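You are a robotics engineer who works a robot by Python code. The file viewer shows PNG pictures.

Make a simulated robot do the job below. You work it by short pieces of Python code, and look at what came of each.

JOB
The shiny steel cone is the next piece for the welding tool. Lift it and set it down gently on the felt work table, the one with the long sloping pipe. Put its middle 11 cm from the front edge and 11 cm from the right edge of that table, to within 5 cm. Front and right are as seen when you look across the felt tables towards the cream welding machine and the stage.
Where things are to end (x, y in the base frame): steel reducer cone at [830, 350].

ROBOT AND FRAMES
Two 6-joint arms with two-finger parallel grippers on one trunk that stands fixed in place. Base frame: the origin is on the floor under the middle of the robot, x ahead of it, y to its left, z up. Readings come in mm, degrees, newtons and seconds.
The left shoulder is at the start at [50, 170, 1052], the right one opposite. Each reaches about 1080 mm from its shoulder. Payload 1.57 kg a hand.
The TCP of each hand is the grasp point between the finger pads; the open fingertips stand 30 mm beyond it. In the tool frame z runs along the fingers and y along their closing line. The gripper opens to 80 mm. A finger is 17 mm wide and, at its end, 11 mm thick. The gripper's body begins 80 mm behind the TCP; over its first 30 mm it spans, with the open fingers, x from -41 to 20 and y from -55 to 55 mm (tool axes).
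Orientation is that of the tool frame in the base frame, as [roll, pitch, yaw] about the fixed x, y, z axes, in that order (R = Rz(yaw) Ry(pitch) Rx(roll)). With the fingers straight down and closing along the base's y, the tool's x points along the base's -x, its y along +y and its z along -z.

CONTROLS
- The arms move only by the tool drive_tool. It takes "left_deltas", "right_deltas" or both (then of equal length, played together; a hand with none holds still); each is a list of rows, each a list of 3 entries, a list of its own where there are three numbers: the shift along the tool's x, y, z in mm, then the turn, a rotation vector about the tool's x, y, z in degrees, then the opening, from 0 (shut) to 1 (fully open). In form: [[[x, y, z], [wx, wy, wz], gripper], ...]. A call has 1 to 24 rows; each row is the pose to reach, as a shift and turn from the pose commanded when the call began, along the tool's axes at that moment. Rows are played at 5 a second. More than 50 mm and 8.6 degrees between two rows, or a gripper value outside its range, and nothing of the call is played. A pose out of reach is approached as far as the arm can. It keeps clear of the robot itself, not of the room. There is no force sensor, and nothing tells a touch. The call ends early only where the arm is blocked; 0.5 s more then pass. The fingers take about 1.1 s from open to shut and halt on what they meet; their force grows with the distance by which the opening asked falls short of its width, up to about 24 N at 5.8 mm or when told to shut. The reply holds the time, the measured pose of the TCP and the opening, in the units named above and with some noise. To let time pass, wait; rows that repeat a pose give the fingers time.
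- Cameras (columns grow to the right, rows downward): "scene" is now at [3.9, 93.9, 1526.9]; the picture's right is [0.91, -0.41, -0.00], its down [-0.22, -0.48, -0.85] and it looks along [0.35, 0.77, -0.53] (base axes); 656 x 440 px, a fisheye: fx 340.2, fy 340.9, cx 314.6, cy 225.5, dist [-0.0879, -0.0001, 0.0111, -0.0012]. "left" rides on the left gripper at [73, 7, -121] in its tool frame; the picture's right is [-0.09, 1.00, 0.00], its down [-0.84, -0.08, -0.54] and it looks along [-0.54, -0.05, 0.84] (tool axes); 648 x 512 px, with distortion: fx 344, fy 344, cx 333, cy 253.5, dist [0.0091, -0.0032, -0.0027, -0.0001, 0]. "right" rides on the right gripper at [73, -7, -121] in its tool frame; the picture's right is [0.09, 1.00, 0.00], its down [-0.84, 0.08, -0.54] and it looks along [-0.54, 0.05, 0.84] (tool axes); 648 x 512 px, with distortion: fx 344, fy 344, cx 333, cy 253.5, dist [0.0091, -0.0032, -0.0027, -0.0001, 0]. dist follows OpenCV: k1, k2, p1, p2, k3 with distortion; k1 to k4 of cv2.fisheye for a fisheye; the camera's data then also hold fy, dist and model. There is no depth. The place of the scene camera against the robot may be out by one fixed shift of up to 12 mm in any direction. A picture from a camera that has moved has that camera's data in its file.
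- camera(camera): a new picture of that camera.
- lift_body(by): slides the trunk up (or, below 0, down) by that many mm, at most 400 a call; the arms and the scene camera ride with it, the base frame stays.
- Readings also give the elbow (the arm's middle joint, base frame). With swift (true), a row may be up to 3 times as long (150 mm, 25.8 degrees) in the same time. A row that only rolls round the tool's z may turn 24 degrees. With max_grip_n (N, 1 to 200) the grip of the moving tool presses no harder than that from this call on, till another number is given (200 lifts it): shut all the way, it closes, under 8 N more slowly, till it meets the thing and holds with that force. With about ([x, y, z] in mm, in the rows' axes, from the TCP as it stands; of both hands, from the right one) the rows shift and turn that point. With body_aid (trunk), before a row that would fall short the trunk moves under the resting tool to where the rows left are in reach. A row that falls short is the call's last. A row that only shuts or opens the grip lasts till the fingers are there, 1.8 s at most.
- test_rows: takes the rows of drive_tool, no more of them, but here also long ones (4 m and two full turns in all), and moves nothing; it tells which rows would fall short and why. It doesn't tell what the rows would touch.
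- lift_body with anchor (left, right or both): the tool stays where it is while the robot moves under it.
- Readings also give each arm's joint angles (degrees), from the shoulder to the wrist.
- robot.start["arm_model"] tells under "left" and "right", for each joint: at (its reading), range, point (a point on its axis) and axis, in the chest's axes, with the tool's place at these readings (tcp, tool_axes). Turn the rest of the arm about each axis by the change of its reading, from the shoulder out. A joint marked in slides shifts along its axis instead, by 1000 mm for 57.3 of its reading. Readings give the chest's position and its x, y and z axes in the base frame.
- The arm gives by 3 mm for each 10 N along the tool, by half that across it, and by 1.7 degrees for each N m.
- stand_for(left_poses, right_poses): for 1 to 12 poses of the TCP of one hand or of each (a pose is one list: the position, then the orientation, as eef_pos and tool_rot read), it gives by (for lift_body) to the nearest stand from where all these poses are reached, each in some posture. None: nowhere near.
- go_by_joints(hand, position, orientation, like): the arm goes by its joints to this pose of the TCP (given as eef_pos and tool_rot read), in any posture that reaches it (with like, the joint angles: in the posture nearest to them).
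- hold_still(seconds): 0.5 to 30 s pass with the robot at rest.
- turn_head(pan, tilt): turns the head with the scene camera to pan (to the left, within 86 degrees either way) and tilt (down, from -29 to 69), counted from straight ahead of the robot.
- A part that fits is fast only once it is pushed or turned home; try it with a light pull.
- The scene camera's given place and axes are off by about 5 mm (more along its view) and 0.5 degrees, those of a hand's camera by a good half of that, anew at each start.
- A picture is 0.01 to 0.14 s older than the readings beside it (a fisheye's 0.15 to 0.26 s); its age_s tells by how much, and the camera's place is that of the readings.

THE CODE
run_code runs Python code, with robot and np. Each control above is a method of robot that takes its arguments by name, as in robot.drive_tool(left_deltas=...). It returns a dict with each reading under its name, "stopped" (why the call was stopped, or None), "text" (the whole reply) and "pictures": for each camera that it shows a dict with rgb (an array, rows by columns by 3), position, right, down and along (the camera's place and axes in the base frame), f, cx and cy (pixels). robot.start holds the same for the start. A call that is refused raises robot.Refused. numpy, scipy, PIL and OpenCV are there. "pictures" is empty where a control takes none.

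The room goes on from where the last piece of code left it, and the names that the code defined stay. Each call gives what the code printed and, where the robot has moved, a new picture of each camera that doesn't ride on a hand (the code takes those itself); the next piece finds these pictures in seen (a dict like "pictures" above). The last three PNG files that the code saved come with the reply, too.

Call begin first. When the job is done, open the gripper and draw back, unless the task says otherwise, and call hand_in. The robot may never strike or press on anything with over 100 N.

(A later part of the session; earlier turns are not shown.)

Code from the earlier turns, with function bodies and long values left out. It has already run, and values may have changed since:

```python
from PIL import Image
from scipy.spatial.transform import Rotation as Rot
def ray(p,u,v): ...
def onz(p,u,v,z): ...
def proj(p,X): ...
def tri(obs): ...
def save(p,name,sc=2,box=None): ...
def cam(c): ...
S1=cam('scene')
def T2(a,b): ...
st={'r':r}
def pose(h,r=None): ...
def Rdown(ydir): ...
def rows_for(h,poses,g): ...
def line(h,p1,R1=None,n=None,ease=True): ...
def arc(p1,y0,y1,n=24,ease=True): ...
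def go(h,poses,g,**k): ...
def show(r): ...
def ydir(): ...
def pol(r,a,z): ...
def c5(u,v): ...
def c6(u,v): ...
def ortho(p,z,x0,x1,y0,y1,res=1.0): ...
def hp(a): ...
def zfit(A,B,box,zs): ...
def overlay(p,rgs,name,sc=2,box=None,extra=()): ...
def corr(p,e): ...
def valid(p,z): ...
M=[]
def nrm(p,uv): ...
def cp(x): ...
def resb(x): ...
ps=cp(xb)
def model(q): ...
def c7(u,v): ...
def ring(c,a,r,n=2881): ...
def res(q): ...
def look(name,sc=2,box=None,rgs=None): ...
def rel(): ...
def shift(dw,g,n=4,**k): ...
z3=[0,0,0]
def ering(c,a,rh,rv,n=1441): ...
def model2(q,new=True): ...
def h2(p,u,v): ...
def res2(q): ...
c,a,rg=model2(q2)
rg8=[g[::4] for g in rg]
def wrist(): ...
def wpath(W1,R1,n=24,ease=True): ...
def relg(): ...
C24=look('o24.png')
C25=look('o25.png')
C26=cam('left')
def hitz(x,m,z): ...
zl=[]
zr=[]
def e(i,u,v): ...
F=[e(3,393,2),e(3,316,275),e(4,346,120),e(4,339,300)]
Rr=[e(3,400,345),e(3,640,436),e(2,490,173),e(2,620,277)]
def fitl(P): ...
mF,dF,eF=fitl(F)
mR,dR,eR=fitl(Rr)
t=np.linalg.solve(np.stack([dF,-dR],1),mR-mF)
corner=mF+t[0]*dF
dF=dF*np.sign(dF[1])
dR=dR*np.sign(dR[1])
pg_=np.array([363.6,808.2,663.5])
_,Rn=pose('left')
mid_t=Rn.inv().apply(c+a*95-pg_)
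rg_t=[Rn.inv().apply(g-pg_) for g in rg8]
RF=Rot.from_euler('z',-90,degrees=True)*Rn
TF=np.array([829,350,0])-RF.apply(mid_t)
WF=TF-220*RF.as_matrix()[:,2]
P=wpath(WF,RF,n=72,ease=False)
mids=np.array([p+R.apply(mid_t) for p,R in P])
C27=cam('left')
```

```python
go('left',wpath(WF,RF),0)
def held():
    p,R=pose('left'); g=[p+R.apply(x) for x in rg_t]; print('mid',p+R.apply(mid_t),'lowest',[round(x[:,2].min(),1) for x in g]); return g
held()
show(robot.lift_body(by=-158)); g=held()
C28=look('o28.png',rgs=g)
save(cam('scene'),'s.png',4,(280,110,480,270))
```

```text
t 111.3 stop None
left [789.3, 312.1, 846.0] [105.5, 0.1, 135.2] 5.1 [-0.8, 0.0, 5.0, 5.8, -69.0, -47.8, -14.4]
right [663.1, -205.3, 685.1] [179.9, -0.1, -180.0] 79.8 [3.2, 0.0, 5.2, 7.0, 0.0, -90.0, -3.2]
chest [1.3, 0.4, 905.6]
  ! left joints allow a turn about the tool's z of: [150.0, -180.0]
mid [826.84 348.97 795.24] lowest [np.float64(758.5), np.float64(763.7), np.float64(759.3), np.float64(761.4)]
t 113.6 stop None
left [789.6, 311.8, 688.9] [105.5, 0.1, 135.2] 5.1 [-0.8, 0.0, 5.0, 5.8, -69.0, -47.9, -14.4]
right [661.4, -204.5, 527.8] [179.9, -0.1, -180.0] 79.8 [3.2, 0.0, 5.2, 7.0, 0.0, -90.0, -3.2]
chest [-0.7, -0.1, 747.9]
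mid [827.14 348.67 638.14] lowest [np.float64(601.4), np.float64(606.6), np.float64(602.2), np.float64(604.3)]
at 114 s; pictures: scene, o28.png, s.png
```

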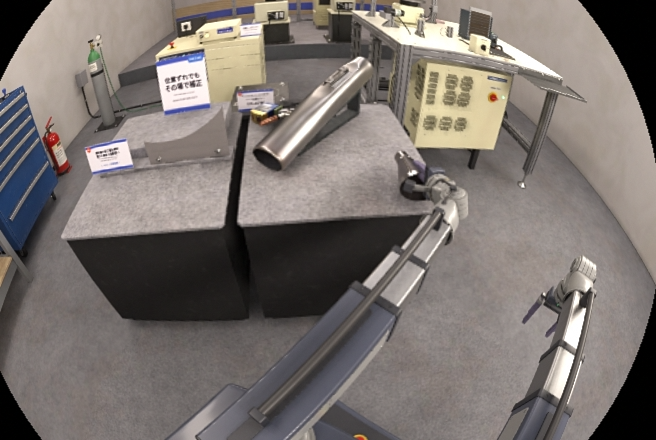

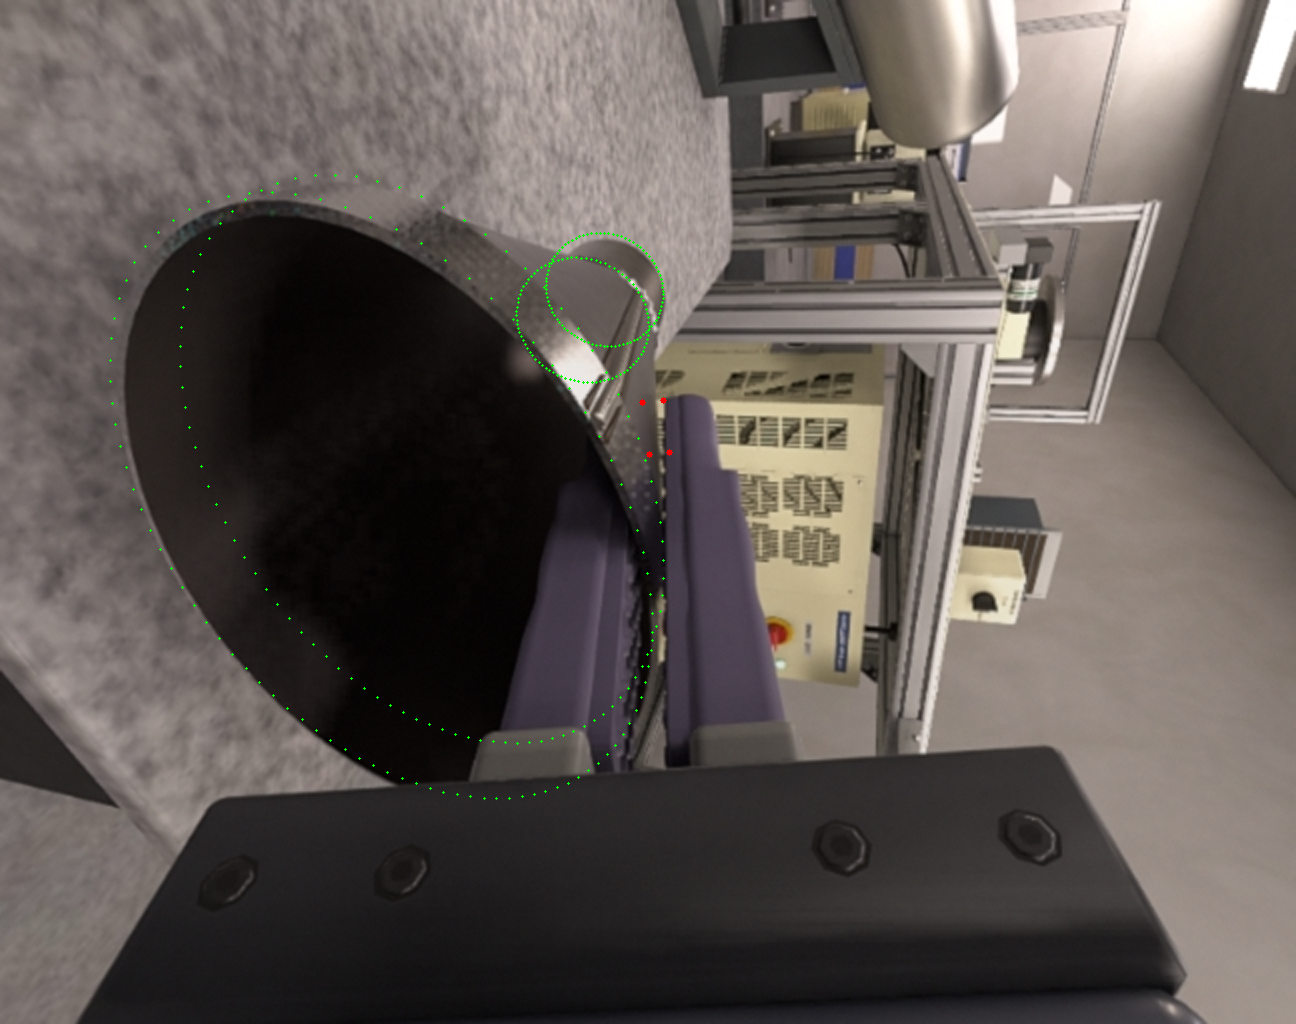

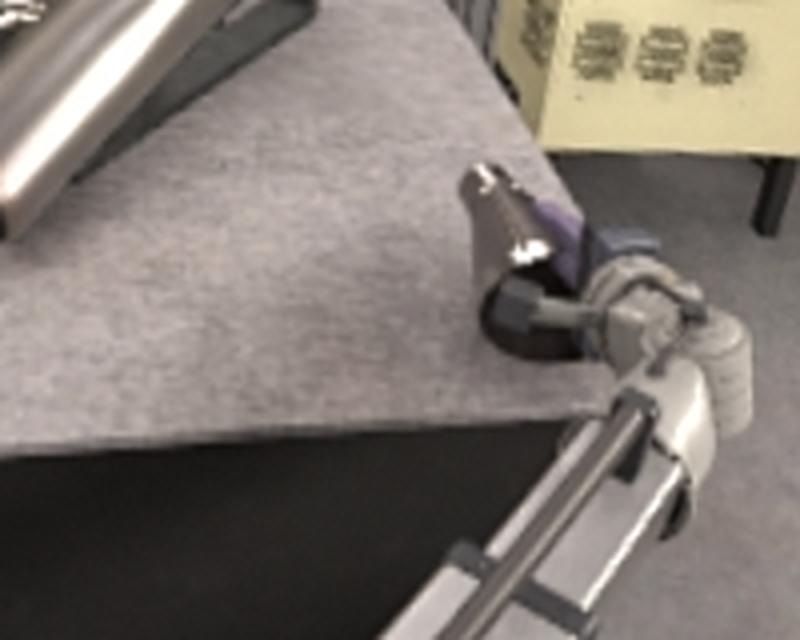

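```python
def brief(r):
    st['r']=r; print(r['time'],r['stopped'],r['left_eef_pos'],r['left_tool_rot'],r['left_joint angles'][4:],r['chest position'][2],r['trunk travel left (down, up)'])
brief(robot.lift_body(by=-12)); brief(robot.lift_body(by=-6))
for i in range(6):
    r=robot.lift_body(by=-2); brief(r)
    if r['left_tool_rot'][0]<105.25: break
g=held(); C29=look('o29.png',rgs=g)
```

```text
114.6 None [788.8, 312.2, 676.2] [105.4, 0.1, 135.2] [-69.1, -47.9, -14.3] 736.1 [-241.0, 729.0]
115.5 None [789.1, 311.9, 670.9] [105.3, 0.1, 135.1] [-69.2, -47.9, -14.2] 729.1 [-235.0, 735.0]
116.1 None [788.7, 311.3, 668.0] [105.5, -0.1, 135.1] [-69.0, -47.9, -14.4] 728.6 [-233.0, 737.0]
117.0 None [789.4, 311.6, 667.3] [105.4, -0.1, 135.1] [-69.1, -47.8, -14.3] 726.0 [-231.0, 739.0]
117.8 None [788.7, 312.5, 664.1] [105.4, -0.1, 135.1] [-69.1, -47.8, -14.3] 724.2 [-229.0, 741.0]
118.5 None [789.5, 312.5, 663.9] [105.5, -0.1, 135.1] [-68.8, -47.8, -14.6] 722.5 [-227.0, 743.0]
119.3 None [789.5, 312.6, 663.6] [105.6, -0.3, 134.9] [-68.6, -47.7, -15.1] 720.9 [-225.0, 745.0]
120.2 the arm was blocked; the commanded pose is now the measured one [788.4, 312.0, 661.1] [105.7, -0.5, 134.8] [-68.3, -47.6, -15.6] 717.9 [-224.0, 746.0]
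mid [825.69 348.86 610.15] lowest [np.float64(573.1), np.float64(578.4), np.float64(574.5), np.float64(576.7)]
at 121 s; pictures: scene, o29.png
```

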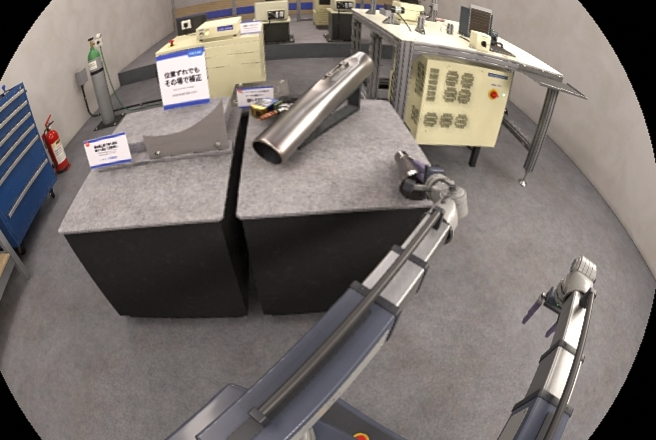

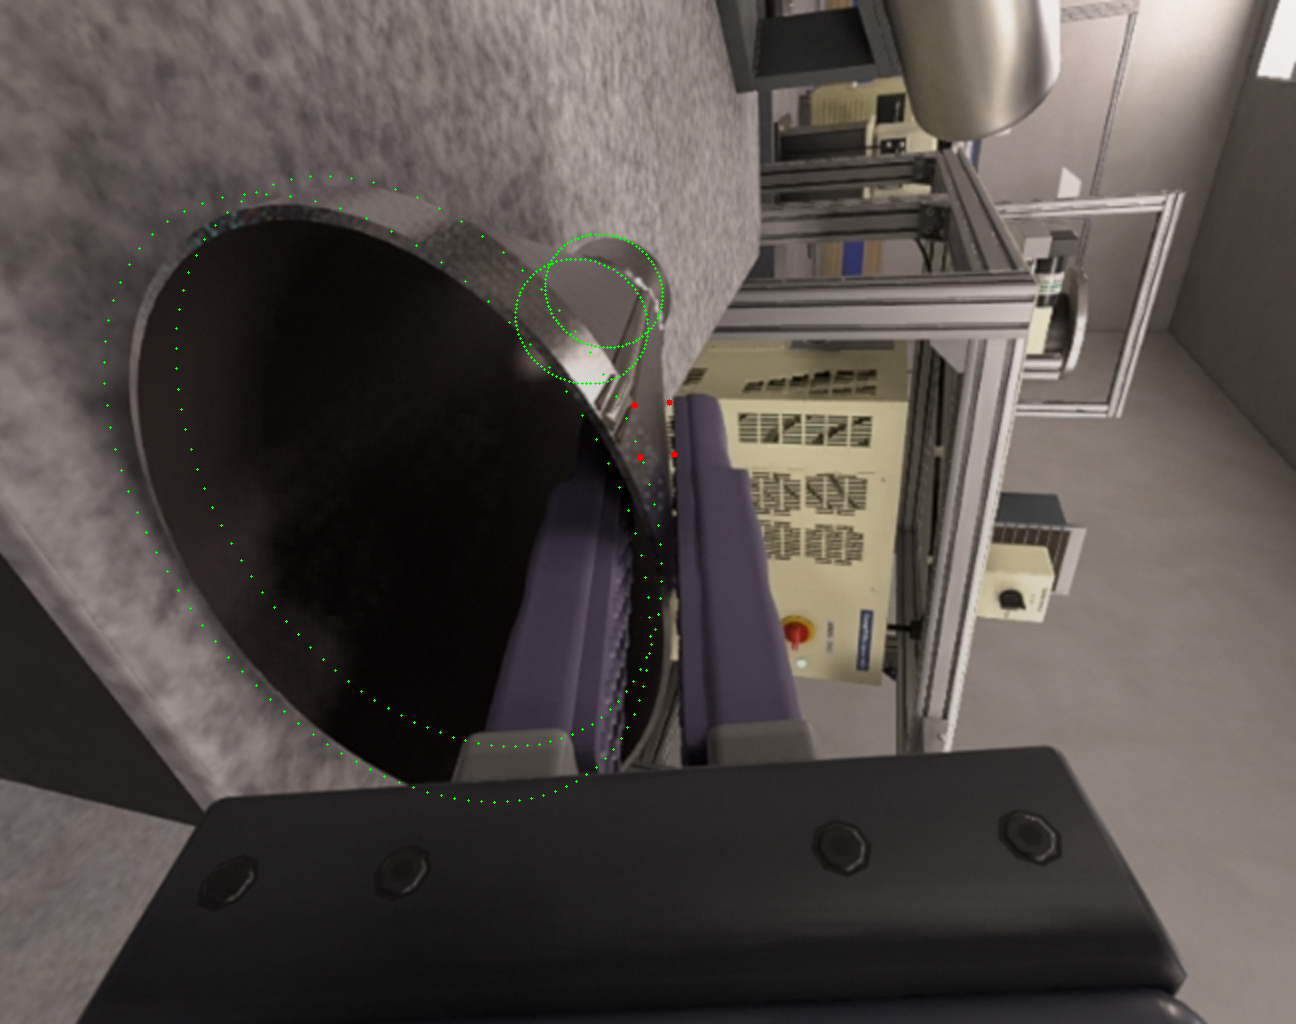

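```python
print(st['r']['left_finger_gap'])
brief(robot.lift_body(by=3)); print(st['r']['left_finger_gap'])
show(robot.drive_tool(left_deltas=[[z3,z3,g] for g in(0.06,0.12,0.2,0.3,0.4,0.5,0.6,0.6)]))
g=held(); gfin=g; C30=look('o30.png',rgs=g)
```

```text
8.5
123.3 None [789.8, 312.3, 663.2] [105.7, -0.4, 134.8] [-68.3, -47.6, -15.5] 721.3 [-227.0, 743.0]
4.7
t 126.7 stop None
left [791.6, 313.2, 661.9] [105.5, -0.4, 134.9] 48.1 [-0.7, 0.0, 5.1, 5.9, -68.8, -47.6, -15.2]
right [662.1, -205.2, 501.8] [179.9, -0.1, -180.0] 79.8 [3.3, 0.0, 5.2, 7.0, 0.0, -90.0, -3.3]
chest [-0.0, -0.6, 721.7]
  ! left joints allow a turn about the tool's z of: [150.0, -180.0]
mid [829.02 350.19 611.14] lowest [np.float64(574.4), np.float64(579.6), np.float64(575.2), np.float64(577.3)]
at 127 s; pictures: scene, o30.png
```

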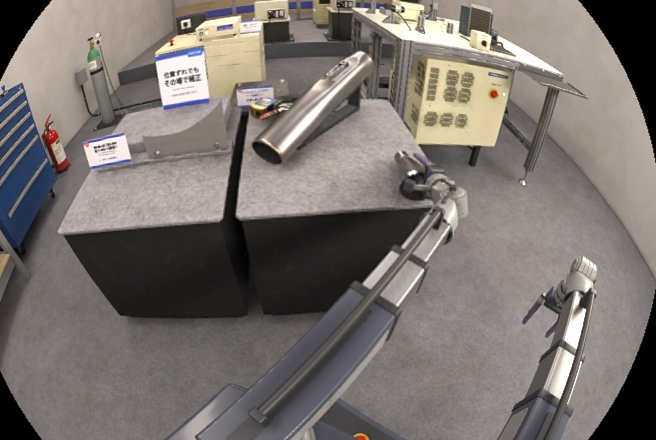

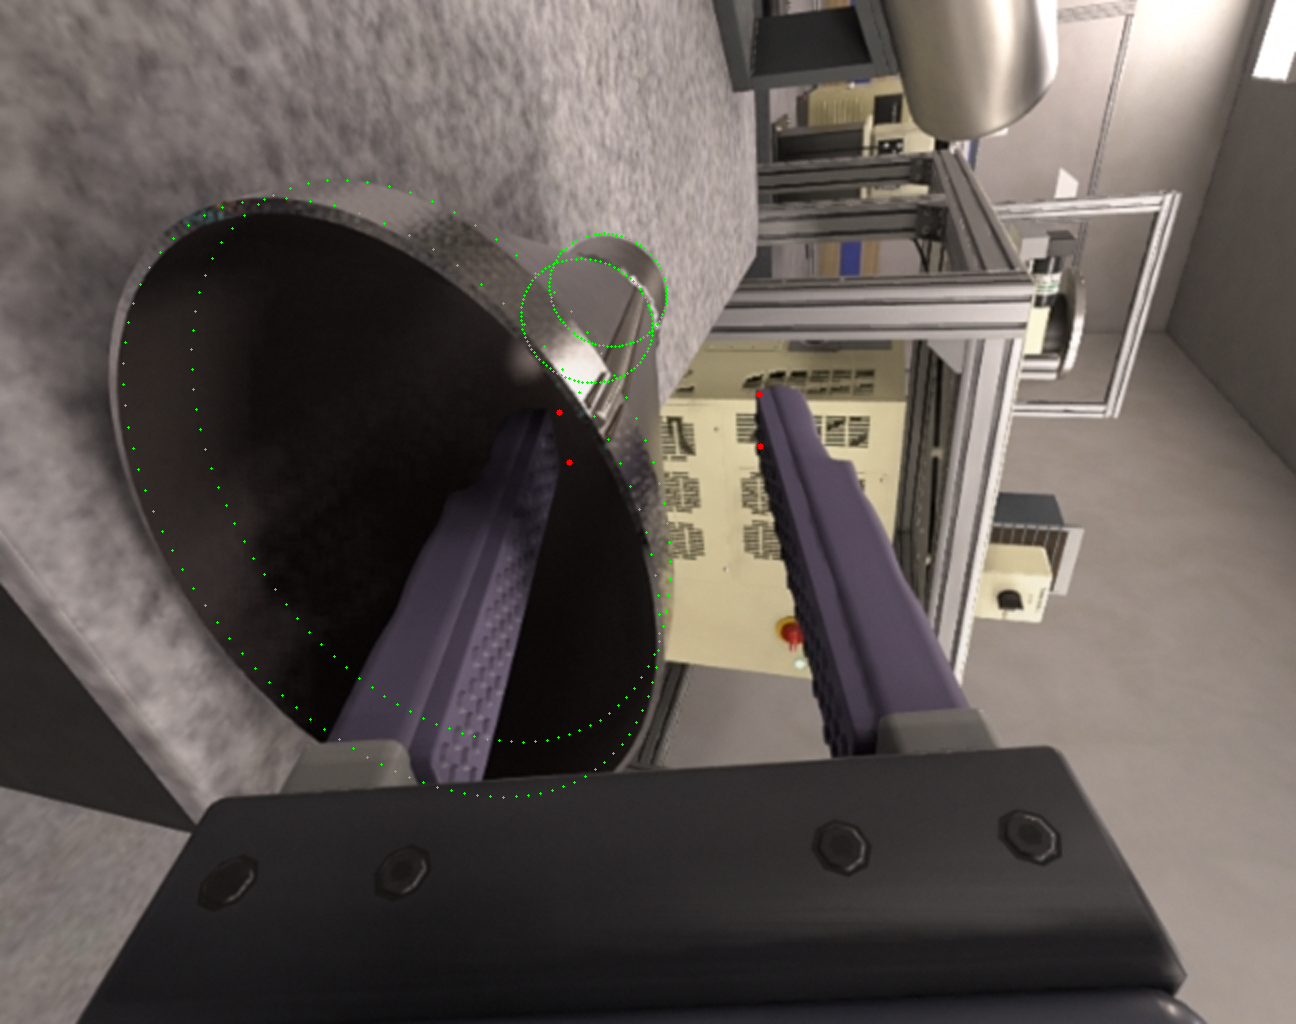

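```python
back=np.array([-0.7071,-0.7071,0])
brief(robot.lift_body(by=6))
shift(back*40,0.6,n=8)
brief(robot.lift_body(by=10))
shift(back*60,0.6,n=10)
C31=look('o31.png',rgs=gfin)
```

```text
127.6 None [790.9, 314.0, 668.4] [105.5, -0.4, 134.9] [-68.8, -47.6, -15.2] 728.0 [-233.0, 737.0]
t 130.1 stop None
left [761.8, 285.8, 668.2] [105.6, -0.4, 134.9] 48.1 [-3.5, 0.0, 4.3, 5.1, -69.6, -50.2, -13.9]
right [661.5, -205.4, 507.3] [179.9, -0.1, -180.0] 79.8 [3.2, 0.0, 5.2, 7.0, 0.0, -90.0, -3.2]
chest [0.2, 0.3, 728.0]
  ! left joints allow a turn about the tool's z of: [150.0, -180.0]
130.8 None [762.5, 285.0, 678.7] [105.6, -0.4, 134.9] [-69.6, -50.3, -13.9] 738.0 [-243.0, 727.0]
t 133.0 stop None
left [720.6, 243.1, 677.2] [105.5, -0.4, 134.9] 48.1 [-8.3, 0.0, 3.2, 4.0, -70.9, -54.8, -11.8]
right [661.3, -204.5, 517.5] [179.9, -0.1, -180.0] 79.8 [3.3, 0.0, 5.2, 7.0, 0.0, -90.0, -3.3]
chest [-0.3, -0.5, 737.6]
  ! left joints allow a turn about the tool's z of: [160.0, -180.0]
at 133 s; pictures: scene, o31.png
```

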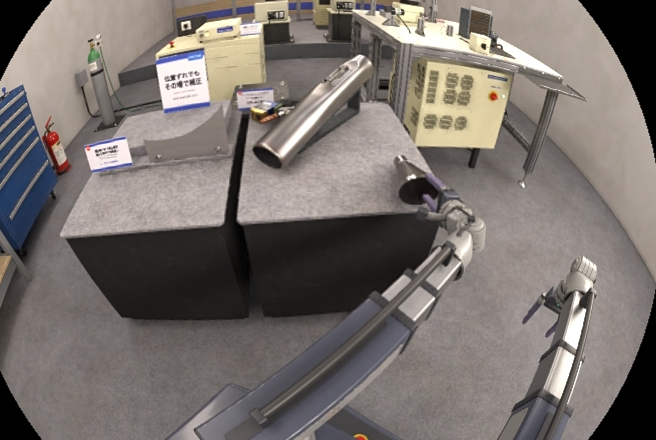

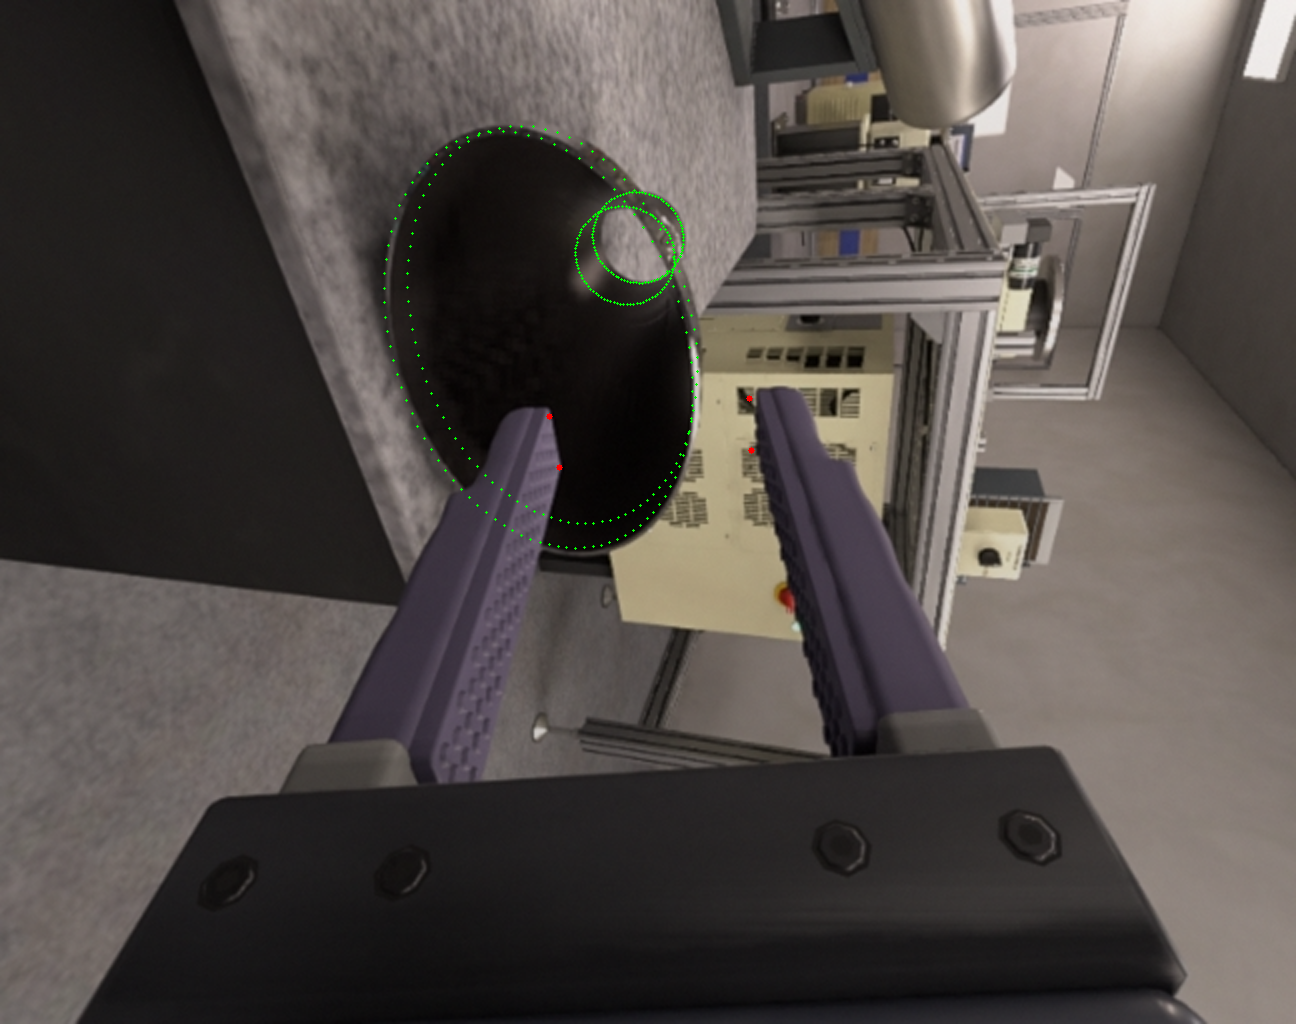

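```python
brief(robot.lift_body(by=390))
go('left',wpath([600,170],Rdown(90)),1)
go('left',wpath([740,330],Rdown(90),n=20),1)
robot.hold_still(seconds=3)
C32=look('o32.png',rgs=gfin)
im=ortho(C32,578,650,1050,150,550,0.5)[::-1].copy()
Image.fromarray(im).save('ort.png')
```

```text
137.8 None [722.0, 242.8, 1068.8] [105.6, -0.4, 134.9] [-70.8, -54.8, -11.8] 1127.9 [-633.0, 337.0]
t 143.1 stop None
left [599.5, 169.6, 908.3] [180.0, 0.0, -180.0] 79.8 [-0.1, 0.0, 3.9, 4.6, -0.1, -89.9, 0.1]
right [661.9, -203.7, 908.7] [179.9, -0.1, -180.0] 79.8 [3.2, 0.0, 5.2, 7.0, 0.0, -90.0, -3.2]
chest [0.0, -0.4, 1127.7]
  ! left joints allow a turn about the tool's z of: [170.0, -170.0]
t 147.3 stop None
left [740.0, 329.6, 905.2] [180.0, 0.0, 179.9] 79.8 [13.0, 0.0, 8.5, 9.2, -0.1, -89.9, -13.1]
right [662.1, -203.5, 908.6] [179.9, -0.1, -180.0] 79.8 [3.2, 0.0, 5.2, 7.0, 0.0, -90.0, -3.2]
chest [0.3, -0.1, 1127.7]
  ! left joints allow a turn about the tool's z of: [160.0, -180.0]
at 150 s; pictures: scene, o32.png, ort.png
```

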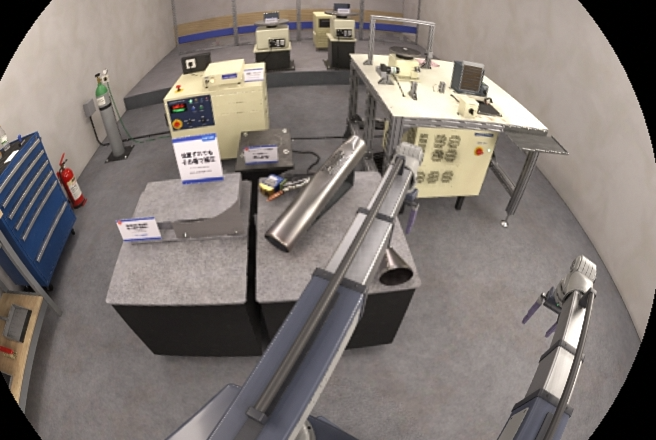

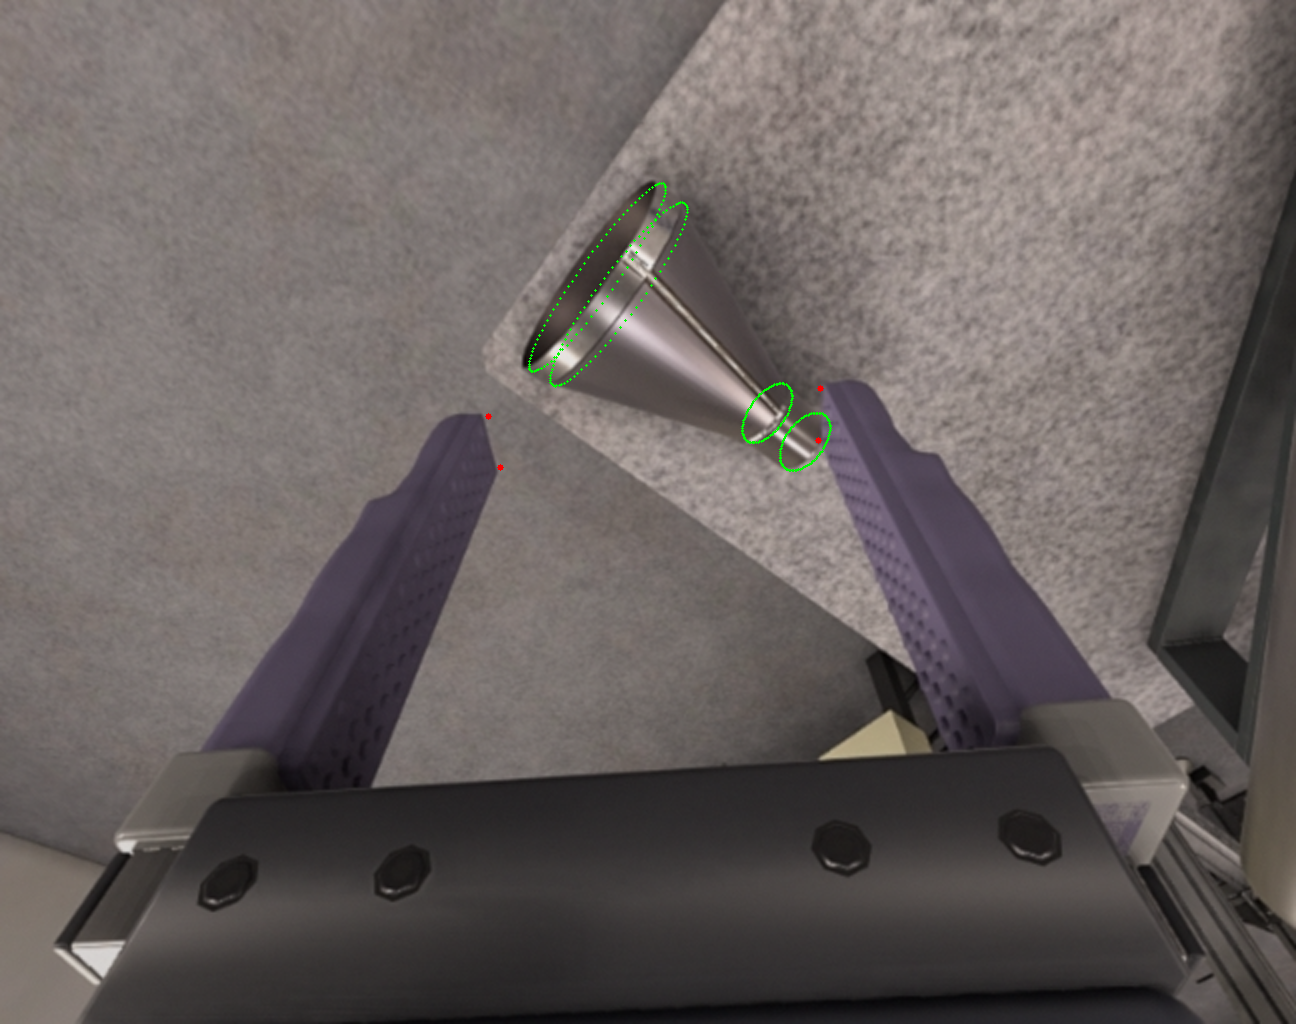

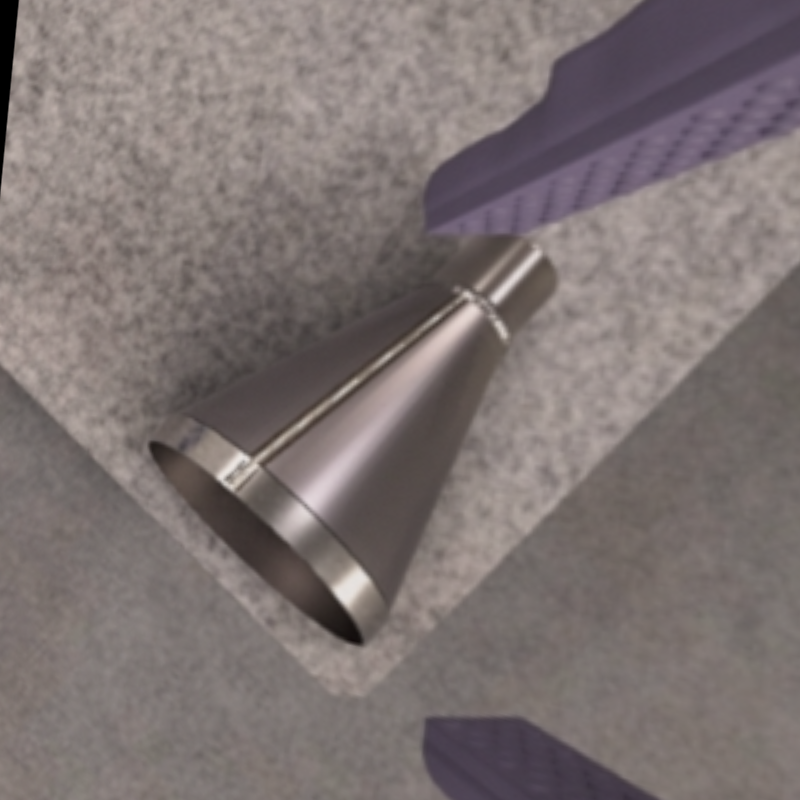

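```python
H=lambda u,v,z: onz(C32,(u+.5)/2-.5,(v+.5)/2-.5,z)[:2]
big=(H(657,181,624)+H(526,368,624))/2; small=H(802,440,600); mid=(big+small)/2
fe=[H(726,2,578),H(500,315,578)];re=[H(500,381,578),H(880,648,578)]
dist=lambda P,L: abs((L[1]-L[0])[0]*(P-L[0])[1]-(L[1]-L[0])[1]*(P-L[0])[0])/np.linalg.norm(L[1]-L[0])
print('middle',mid,'front',dist(mid,fe),'right',dist(mid,re))
go('left',wpath([600,130],Rdown(90),n=20),1)
brief(robot.lift_body(by=-77)); robot.hold_still(seconds=3)
Sf=cam('scene')
Image.fromarray(np.vstack([S1['rgb'][90:330,80:460],Sf['rgb'][90:330,80:460]])).resize((950,1200),Image.LANCZOS).save('cmp.png')
```

```text
middle [830.31 350.3 ] front 116.70109879909461 right 106.35269948938146
t 154.7 stop None
left [601.5, 129.8, 907.2] [179.9, 0.1, -180.0] 79.8 [-4.2, 0.0, 4.0, 4.7, -0.2, -89.9, 4.2]
right [661.9, -203.8, 908.7] [179.9, -0.1, -180.0] 79.8 [3.2, 0.0, 5.2, 7.0, 0.0, -90.0, -3.2]
chest [0.0, -0.4, 1127.7]
  ! left joints allow a turn about the tool's z of: [170.0, -160.0]
155.9 None [600.1, 130.1, 829.3] [180.0, 0.0, -180.0] [-0.1, -89.9, 4.1] 1049.8 [-556.0, 414.0]
at 159 s; pictures: scene, cmp.png
```

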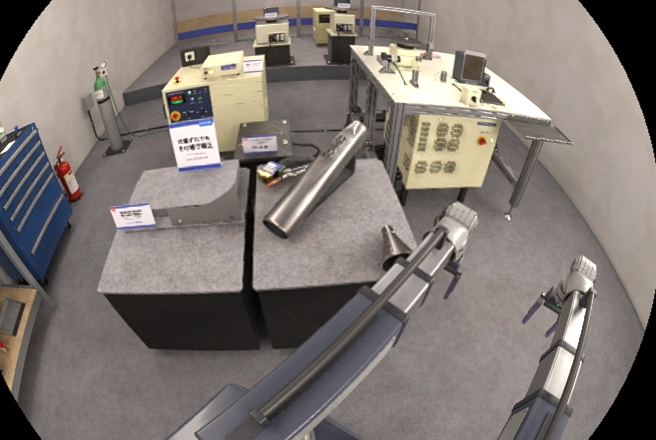

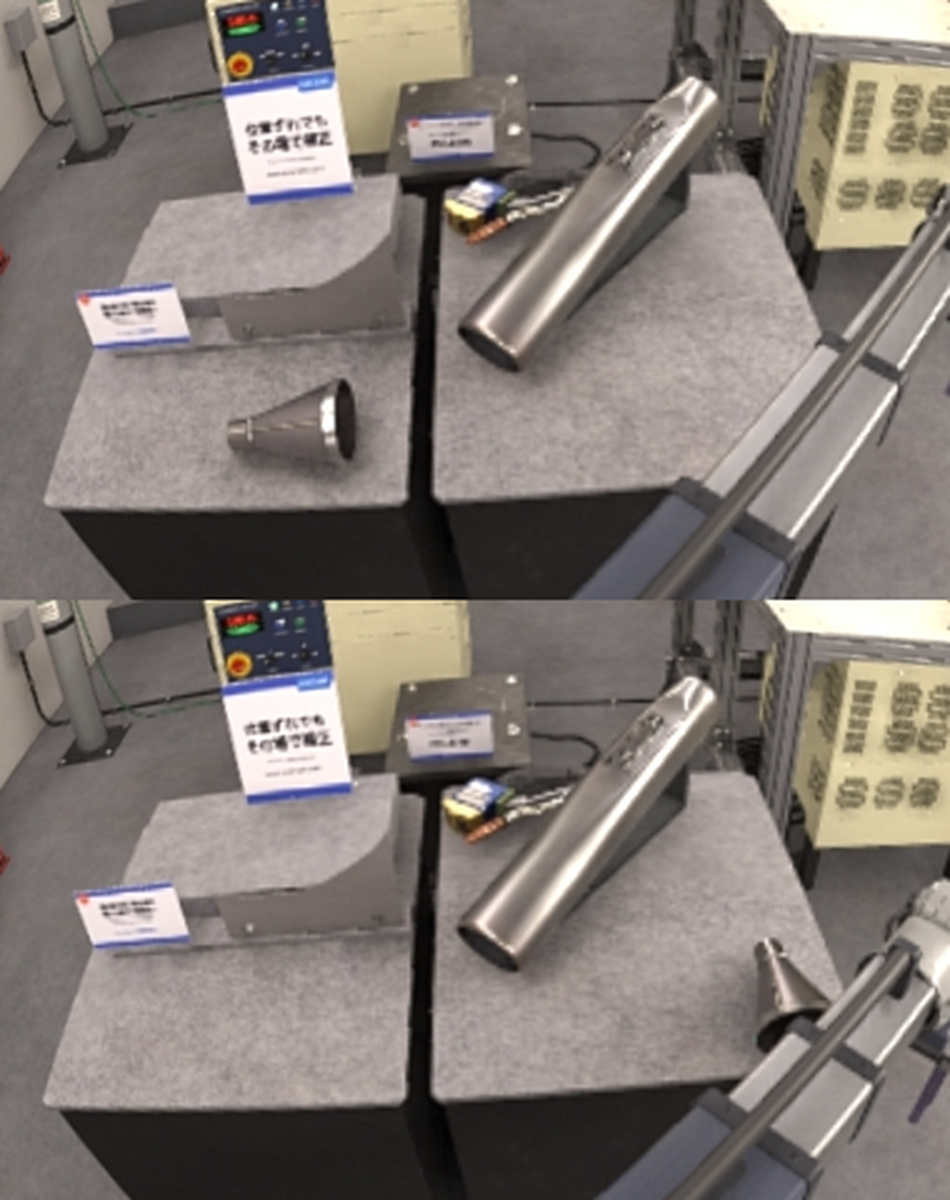

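Request:
hand_in()

```text
Handed in.
```

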